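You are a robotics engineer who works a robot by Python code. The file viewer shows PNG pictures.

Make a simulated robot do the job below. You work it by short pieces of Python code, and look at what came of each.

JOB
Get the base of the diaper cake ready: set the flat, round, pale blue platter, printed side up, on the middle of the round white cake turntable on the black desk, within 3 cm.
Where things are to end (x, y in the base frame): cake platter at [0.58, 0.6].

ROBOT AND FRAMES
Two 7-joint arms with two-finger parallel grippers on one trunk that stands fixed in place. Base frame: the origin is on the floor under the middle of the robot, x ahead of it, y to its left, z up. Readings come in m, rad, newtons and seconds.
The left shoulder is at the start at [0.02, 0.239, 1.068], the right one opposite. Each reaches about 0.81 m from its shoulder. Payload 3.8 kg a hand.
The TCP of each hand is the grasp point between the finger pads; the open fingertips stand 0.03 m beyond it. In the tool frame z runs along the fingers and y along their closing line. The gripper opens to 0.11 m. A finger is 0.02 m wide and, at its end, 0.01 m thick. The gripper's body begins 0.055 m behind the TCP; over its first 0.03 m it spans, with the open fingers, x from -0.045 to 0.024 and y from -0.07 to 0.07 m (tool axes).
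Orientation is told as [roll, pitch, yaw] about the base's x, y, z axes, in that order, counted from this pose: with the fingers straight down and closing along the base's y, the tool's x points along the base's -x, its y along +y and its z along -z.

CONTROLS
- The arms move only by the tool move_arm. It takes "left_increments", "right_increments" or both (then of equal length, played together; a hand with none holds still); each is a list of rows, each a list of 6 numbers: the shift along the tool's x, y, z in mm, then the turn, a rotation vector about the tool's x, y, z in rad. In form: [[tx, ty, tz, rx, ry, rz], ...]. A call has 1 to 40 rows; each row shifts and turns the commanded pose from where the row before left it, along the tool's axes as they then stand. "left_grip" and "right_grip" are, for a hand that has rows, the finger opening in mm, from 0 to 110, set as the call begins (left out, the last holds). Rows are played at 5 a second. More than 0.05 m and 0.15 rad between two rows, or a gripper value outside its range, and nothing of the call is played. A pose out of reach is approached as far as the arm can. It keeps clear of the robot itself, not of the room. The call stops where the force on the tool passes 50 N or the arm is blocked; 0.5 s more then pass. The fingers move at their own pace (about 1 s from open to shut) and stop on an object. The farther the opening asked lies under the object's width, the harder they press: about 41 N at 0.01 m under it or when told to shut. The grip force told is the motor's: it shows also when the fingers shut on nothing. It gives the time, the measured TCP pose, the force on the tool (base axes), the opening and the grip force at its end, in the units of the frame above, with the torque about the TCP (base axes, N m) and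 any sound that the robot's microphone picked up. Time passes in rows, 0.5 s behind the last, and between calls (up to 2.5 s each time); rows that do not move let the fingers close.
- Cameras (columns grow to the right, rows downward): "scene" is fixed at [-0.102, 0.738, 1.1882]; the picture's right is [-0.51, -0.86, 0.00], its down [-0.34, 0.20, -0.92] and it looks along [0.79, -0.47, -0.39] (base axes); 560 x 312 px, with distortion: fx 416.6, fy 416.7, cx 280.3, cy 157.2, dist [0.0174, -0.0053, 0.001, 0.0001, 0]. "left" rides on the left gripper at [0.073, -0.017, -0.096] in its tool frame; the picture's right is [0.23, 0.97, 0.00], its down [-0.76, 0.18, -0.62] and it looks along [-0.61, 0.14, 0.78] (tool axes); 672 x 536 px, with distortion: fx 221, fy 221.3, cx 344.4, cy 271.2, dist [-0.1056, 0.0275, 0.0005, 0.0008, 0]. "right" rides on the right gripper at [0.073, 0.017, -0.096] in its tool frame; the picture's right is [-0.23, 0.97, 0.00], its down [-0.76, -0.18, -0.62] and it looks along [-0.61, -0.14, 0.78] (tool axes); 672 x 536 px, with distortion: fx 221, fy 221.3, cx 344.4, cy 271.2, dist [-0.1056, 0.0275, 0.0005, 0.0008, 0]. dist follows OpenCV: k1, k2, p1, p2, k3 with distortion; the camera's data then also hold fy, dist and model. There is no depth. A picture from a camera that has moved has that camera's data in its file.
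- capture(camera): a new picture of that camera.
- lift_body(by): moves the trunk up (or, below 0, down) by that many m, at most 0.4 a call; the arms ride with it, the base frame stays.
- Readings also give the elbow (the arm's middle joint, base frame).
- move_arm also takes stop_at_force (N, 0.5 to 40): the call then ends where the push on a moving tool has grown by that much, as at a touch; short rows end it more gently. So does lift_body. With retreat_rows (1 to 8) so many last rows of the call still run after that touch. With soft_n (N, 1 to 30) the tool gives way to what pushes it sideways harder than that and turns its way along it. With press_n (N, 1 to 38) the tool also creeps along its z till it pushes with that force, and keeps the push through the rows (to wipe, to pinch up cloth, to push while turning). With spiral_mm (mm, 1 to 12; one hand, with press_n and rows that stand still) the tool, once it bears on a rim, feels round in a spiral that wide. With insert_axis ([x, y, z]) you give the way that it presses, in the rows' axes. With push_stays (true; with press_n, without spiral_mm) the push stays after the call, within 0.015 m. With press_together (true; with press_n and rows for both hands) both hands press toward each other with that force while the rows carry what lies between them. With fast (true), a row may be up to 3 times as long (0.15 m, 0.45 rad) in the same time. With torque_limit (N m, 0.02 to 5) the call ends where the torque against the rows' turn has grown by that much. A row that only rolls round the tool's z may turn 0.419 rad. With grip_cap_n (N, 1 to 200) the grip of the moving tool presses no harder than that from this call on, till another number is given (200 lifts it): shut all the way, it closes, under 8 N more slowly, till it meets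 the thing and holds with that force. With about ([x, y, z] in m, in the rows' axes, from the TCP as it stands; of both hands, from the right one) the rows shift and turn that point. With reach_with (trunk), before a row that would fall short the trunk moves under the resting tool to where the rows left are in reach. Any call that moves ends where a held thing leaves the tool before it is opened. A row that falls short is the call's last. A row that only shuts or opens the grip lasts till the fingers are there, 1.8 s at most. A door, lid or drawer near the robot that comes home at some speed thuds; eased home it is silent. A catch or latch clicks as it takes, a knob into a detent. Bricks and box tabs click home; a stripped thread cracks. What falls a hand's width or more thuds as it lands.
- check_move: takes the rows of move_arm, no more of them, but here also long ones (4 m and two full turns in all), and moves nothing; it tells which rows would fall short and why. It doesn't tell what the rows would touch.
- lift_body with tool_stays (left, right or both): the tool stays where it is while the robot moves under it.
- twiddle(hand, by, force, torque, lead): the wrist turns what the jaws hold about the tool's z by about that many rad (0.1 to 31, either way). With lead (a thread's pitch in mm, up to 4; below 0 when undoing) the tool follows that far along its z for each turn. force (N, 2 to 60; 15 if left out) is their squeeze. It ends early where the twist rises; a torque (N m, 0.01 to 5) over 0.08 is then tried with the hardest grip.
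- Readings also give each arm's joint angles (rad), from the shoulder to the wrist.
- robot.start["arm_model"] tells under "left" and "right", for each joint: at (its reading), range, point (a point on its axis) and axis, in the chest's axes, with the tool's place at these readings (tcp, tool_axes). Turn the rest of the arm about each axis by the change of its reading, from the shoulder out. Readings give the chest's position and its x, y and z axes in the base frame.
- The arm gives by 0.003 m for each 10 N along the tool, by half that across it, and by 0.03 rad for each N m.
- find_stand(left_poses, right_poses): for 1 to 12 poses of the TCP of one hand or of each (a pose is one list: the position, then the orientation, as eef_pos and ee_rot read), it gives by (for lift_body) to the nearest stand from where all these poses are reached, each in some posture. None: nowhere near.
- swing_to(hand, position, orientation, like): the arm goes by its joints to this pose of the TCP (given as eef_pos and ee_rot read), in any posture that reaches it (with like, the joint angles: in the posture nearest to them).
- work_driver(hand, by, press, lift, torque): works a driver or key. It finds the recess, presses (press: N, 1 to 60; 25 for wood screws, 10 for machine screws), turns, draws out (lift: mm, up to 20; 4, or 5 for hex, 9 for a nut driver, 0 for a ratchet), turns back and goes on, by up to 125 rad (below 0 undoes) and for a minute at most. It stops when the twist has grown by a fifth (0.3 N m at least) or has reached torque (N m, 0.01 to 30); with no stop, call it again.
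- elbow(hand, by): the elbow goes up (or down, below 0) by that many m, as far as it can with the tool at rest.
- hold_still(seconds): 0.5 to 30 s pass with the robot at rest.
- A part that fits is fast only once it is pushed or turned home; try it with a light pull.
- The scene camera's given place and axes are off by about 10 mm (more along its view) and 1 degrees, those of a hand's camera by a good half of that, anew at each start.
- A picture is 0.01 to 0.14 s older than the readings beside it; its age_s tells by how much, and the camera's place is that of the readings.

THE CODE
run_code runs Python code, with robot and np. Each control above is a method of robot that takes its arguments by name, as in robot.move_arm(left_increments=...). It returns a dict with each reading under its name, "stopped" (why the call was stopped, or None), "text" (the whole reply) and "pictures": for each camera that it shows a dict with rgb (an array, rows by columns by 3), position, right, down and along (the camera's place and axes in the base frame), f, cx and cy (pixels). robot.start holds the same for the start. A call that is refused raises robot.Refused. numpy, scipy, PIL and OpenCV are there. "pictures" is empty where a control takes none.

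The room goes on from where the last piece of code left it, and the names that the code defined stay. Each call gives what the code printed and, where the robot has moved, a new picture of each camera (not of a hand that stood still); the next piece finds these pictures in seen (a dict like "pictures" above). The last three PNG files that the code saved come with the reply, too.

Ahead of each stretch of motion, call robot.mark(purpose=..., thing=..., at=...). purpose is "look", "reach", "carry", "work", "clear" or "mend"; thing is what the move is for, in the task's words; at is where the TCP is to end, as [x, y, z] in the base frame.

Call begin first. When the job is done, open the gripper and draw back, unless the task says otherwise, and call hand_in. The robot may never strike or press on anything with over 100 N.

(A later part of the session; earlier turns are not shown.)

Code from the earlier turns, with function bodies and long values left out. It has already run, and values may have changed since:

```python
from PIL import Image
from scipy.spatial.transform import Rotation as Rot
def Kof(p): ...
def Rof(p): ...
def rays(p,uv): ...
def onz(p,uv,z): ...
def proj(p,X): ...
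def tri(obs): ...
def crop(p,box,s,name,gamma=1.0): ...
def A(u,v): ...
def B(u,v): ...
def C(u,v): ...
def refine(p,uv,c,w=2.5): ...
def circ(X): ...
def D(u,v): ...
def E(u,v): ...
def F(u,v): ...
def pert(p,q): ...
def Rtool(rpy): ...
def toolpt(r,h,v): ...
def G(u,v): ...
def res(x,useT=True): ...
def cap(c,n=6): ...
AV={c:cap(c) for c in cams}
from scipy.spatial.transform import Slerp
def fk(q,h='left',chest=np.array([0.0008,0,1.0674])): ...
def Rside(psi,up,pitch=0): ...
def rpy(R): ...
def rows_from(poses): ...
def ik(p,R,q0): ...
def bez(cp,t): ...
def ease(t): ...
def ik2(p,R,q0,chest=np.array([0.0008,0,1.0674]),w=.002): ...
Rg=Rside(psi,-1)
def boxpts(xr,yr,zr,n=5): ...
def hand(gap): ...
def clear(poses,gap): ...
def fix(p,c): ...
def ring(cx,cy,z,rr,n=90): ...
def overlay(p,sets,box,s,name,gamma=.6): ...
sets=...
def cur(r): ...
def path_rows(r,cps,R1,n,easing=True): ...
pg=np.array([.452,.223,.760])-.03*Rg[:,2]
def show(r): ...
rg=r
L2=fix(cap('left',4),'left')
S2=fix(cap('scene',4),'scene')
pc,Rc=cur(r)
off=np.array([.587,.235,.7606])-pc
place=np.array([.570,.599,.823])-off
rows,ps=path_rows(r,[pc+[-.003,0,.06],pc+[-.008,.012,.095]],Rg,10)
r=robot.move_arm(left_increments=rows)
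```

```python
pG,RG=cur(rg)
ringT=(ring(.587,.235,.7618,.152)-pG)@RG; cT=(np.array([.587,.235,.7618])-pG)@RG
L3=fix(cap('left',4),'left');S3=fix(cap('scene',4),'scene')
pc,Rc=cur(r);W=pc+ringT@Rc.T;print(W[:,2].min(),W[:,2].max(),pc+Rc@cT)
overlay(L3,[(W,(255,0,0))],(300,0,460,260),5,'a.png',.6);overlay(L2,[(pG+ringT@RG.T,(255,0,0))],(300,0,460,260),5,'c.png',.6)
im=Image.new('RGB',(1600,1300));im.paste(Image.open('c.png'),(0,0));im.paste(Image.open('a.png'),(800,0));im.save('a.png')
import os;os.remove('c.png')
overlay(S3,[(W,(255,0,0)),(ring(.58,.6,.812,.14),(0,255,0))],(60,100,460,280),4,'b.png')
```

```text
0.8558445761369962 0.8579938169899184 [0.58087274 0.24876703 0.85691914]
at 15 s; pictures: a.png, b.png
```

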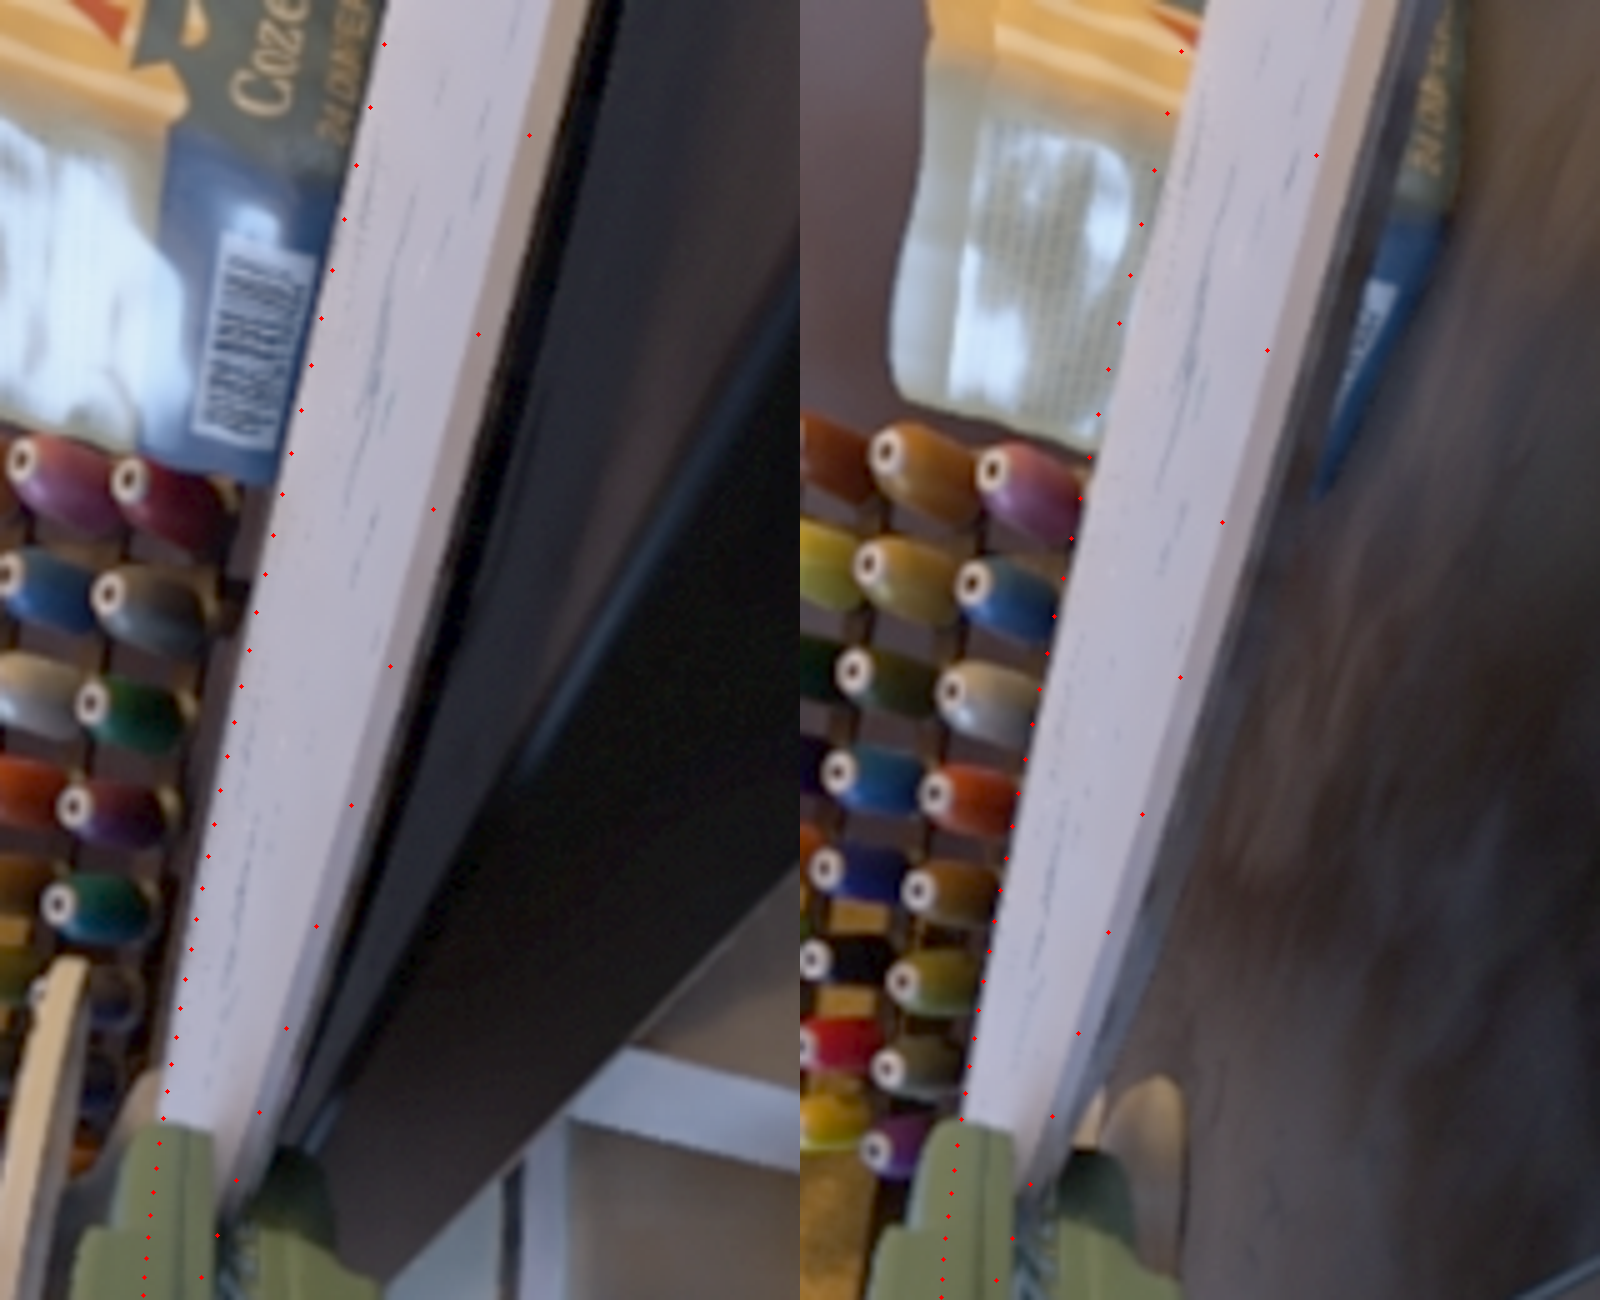

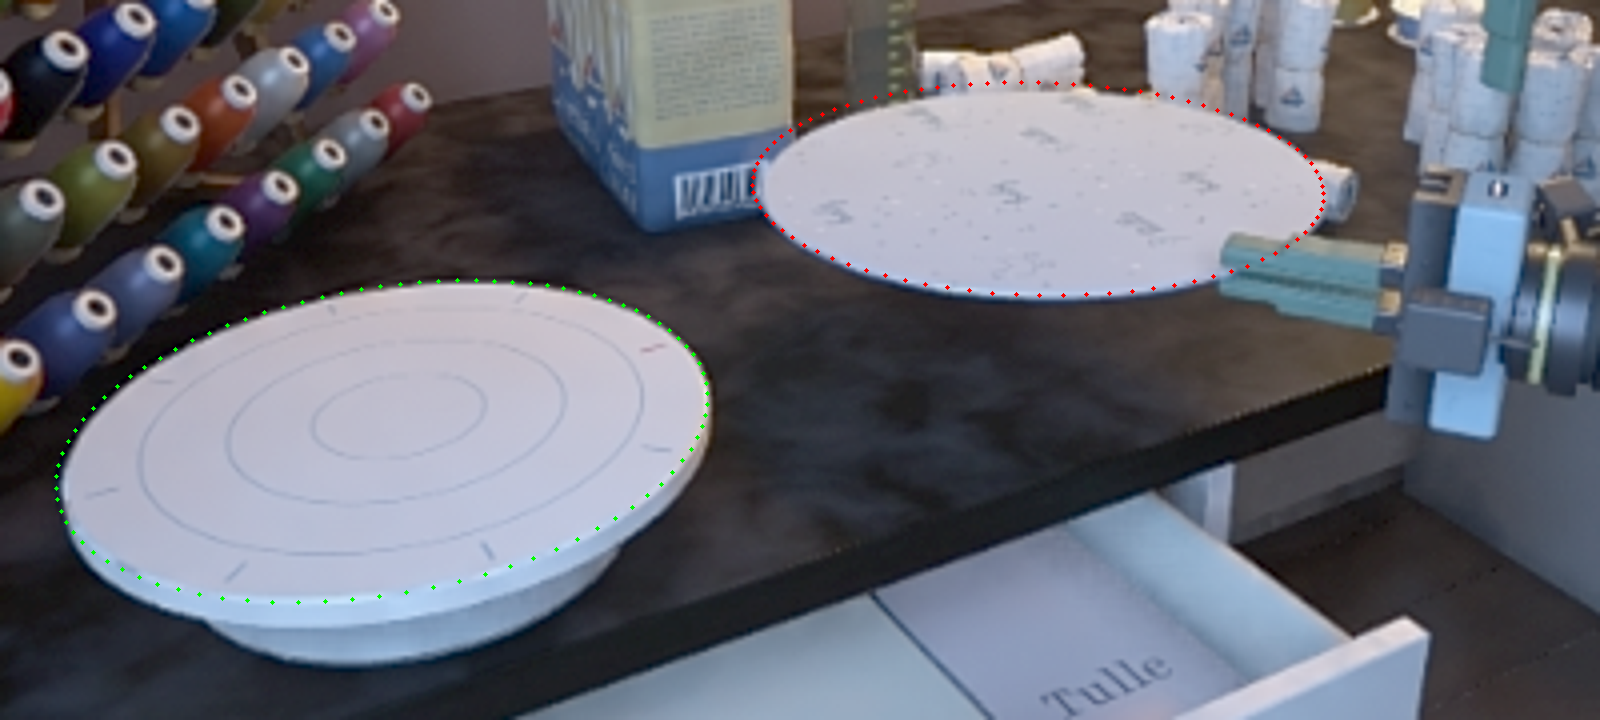

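```python
TT=np.array([.579,.599]);corner=Rg@np.array([.01,0,.03]);cw=Rg@cT;d=(corner-cw)[:2];print(np.linalg.norm(d))
ctr=TT+d/np.linalg.norm(d)*(.144-np.linalg.norm(d));place=np.r_[ctr-cw[:2],.8225];print(ctr,place)
pc,Rc=cur(r)
rows,ps=path_rows(r,[pc+[-.005,.15,.005],place+[0,-.03,.04],place+[0,0,.04],place+[0,0,.012]],Rc,22)
ck=robot.check_move(left_increments=rows_from(ps+[(place,Rg),(place+[-.05,-.02,0],Rg)]))['text'];print(ck)
if ck.startswith('every'):
    robot.mark(purpose='carry',thing='cake platter',at=place.tolist())
    r=robot.move_arm(left_increments=rows);show(r)
    if r['stopped'] is None and r['left_moment'][1]>.25:
        rows,ps=path_rows(r,[place],cur(r)[1],6,False)
        r=robot.move_arm(left_increments=rows,stop_at_force=3);show(r)
```

```text
0.13334471831330635
[0.56847699 0.59732627] [0.40647731 0.5673647  0.8225    ]
every row is in reach
{'stopped': None, 't': 19.4, 'left_eef_pos': [0.4062, 0.5674, 0.8344], 'left_ee_rot': [-1.564, -0.001, 2.185], 'left_ft_force': [-0.7, -1.1, -1.9], 'left_moment': [-0.05, 0.43, -0.02], 'left_finger_gap': 0.0037, 'left_grasp_force': 41.5} []
{'stopped': None, 't': 20.9, 'left_eef_pos': [0.4055, 0.5669, 0.8229], 'left_ee_rot': [-1.573, 0.002, 2.185], 'left_ft_force': [-1.2, -1.0, -1.3], 'left_moment': [0.01, 0.02, -0.01], 'left_finger_gap': 0.0035, 'left_grasp_force': 41.1} []
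at 21 s; pictures: scene, left
```

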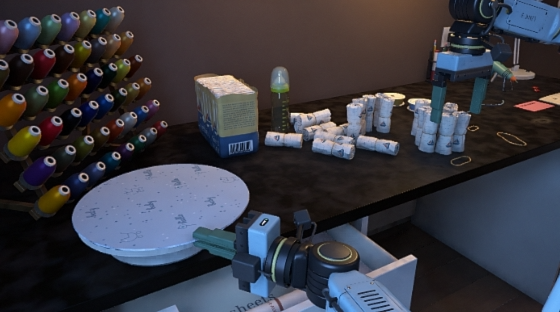

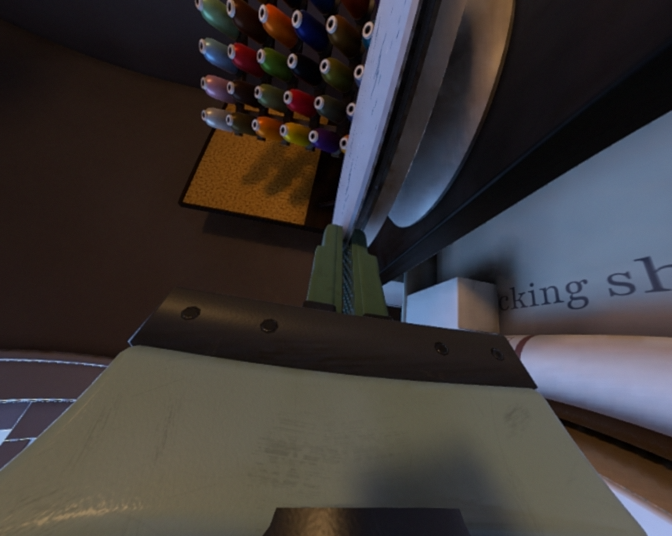

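```python
pc,Rc=cur(r);end=pc+[-.075,-.02,.025]
rows,ps=path_rows(r,[pc+[-.05,-.015,0],end],Rc,9)
rows=[[0]*6]*3+rows
ck=robot.check_move(left_increments=rows)['text'];print(ck)
if ck.startswith('every'):
    robot.mark(purpose='clear',thing='cake platter',at=end.tolist())
    r=robot.move_arm(left_increments=rows,left_grip=40);show(r)
    S4=fix(cap('scene',4),'scene');L4=fix(cap('left',4),'left')
    uv=proj(S4,ring(.568,.597,.8235,.152,40));uv=refine(S4,uv,uv.mean(0),3)
    W=onz(S4,uv,.8235);k=uv[:,1]<225;print(circ(W[k]),circ(W))
    st=[(ring(.568,.597,.8235,.152),(255,0,0)),(ring(.58,.6,.812,.14),(0,255,0))]
    overlay(S4,st,(50,140,310,300),6,'a.png');overlay(L4,st,(280,0,540,320),4,'b.png')
    Image.fromarray(np.vstack([AV['scene']['rgb'],S4['rgb']])).resize((1120,1248),Image.LANCZOS).save('c.png')
```

```text
every row is in reach
{'stopped': None, 't': 24.2, 'left_eef_pos': [0.3319, 0.5479, 0.8469], 'left_ee_rot': [-1.568, -0.002, 2.186], 'left_ft_force': [-0.4, -0.5, -0.2], 'left_moment': [0.02, 0.0, 0.01], 'left_finger_gap': 0.0396, 'left_grasp_force': 0.0} []
(array([0.5693, 0.5918, 0.1515]), np.float64(0.0006)) (array([0.5679, 0.593 , 0.1526]), np.float64(0.0023))
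at 24 s; pictures: scene, left, a.png, b.png, c.png
```

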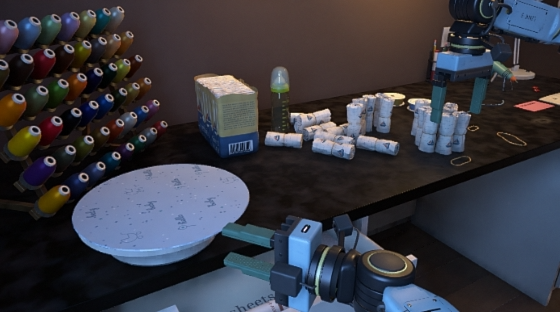

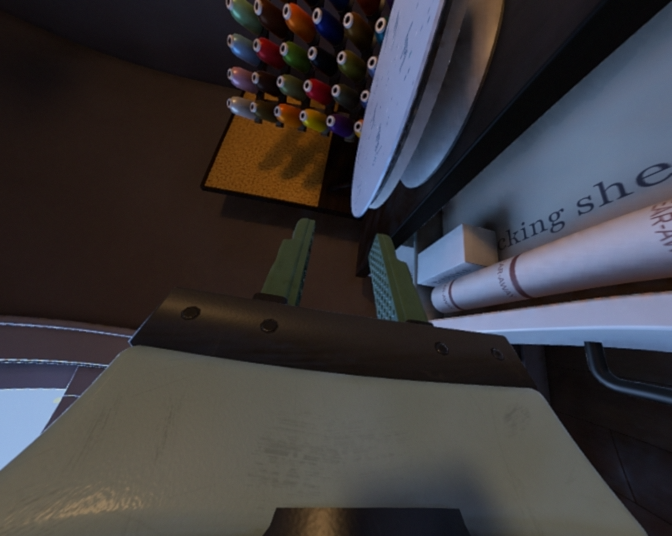

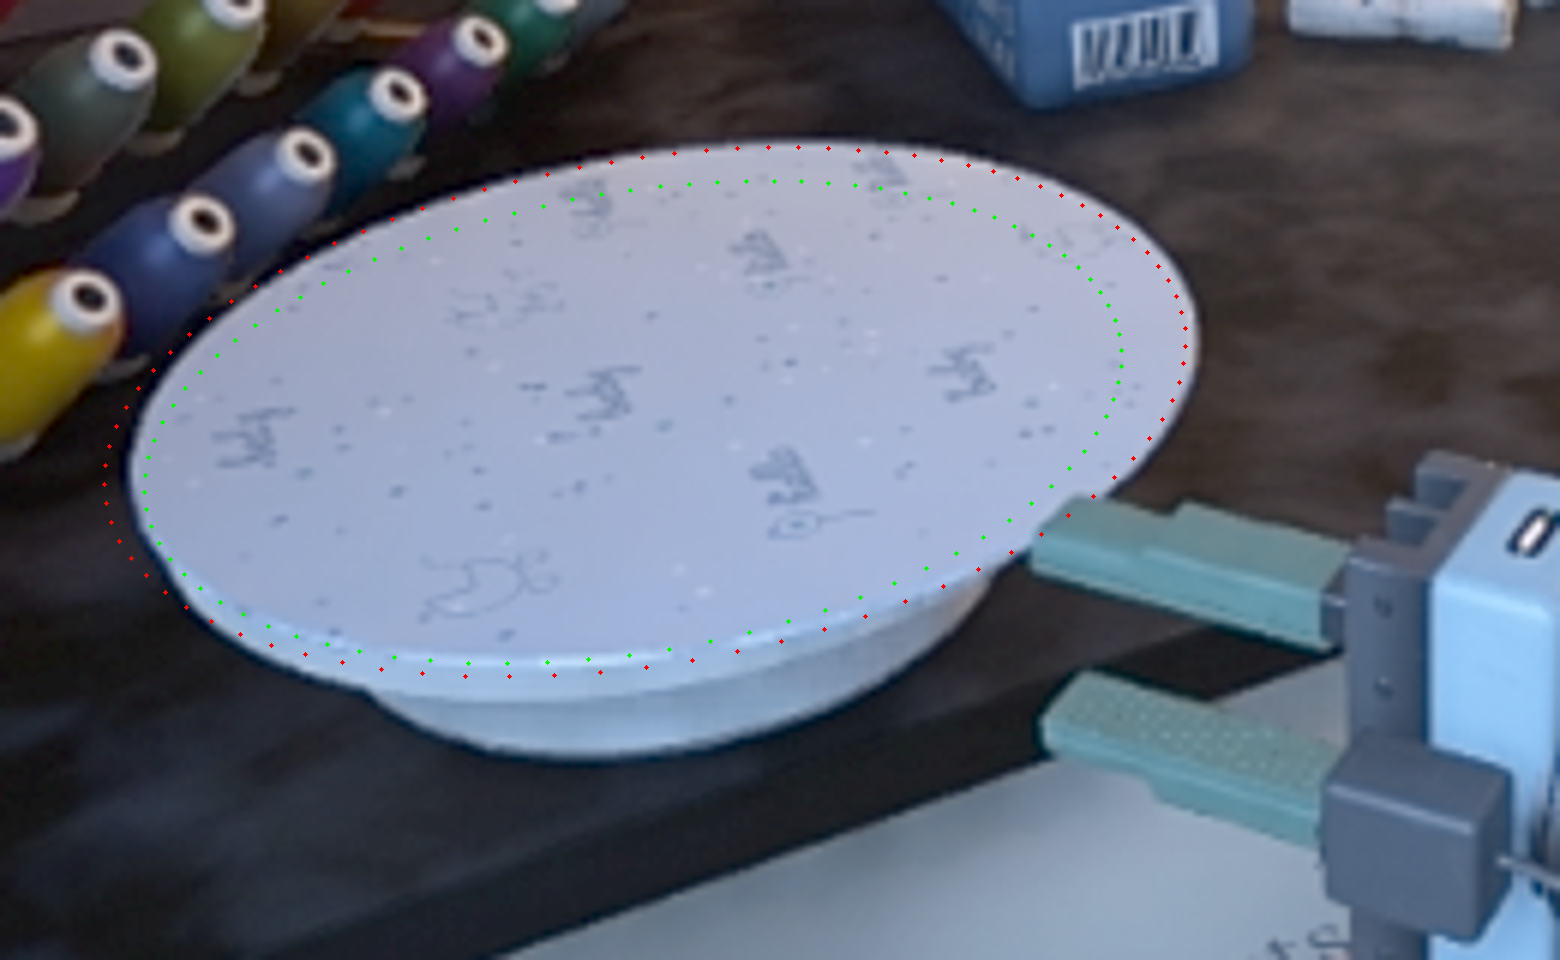

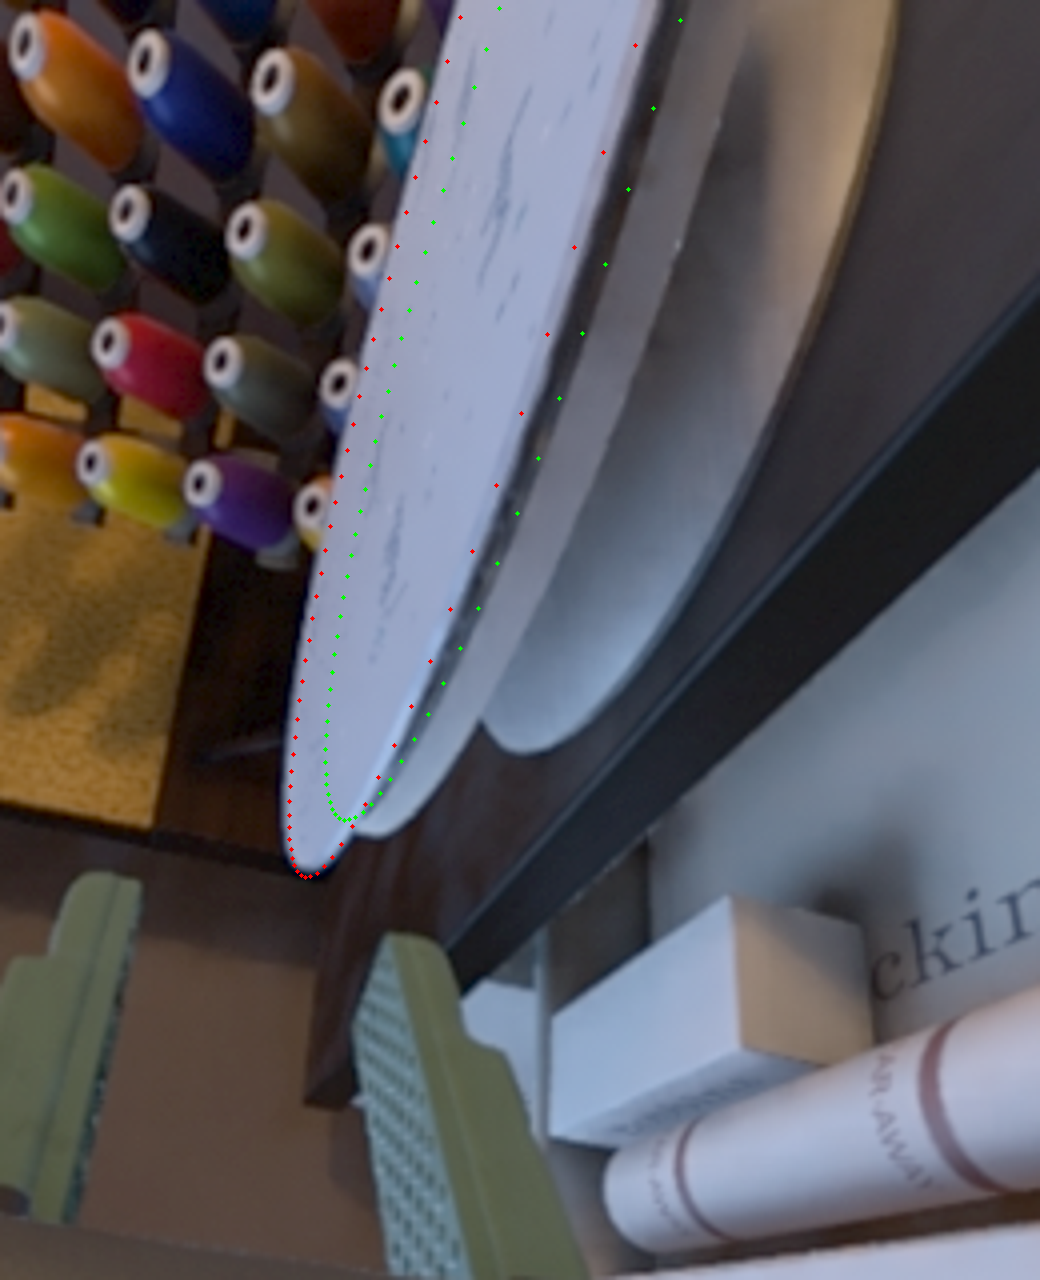

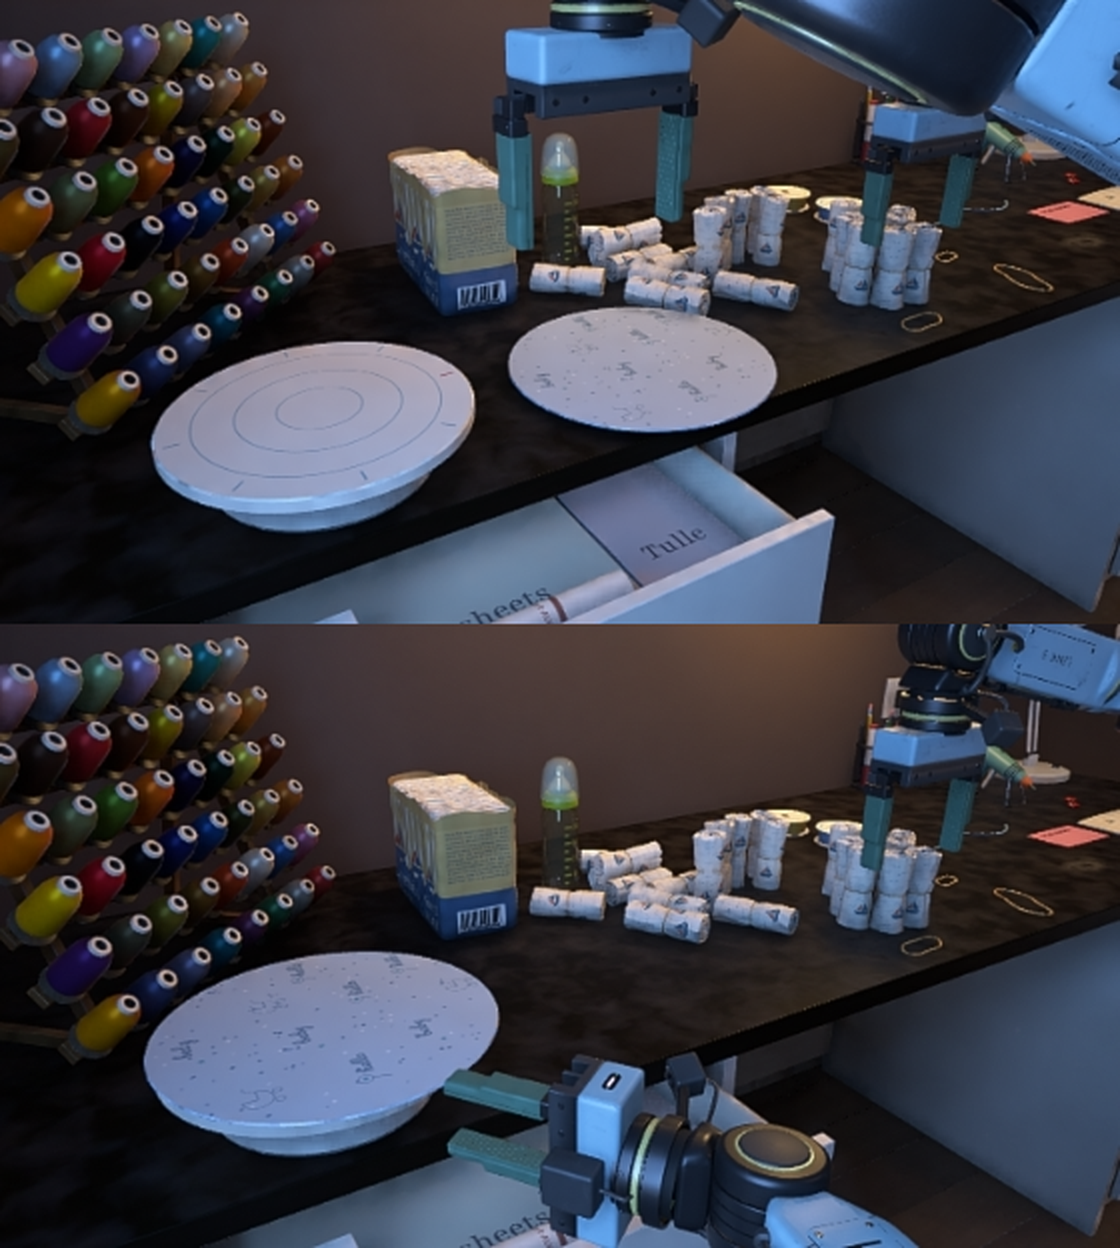

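Request:
hand_in()

```text
Handed in.
```

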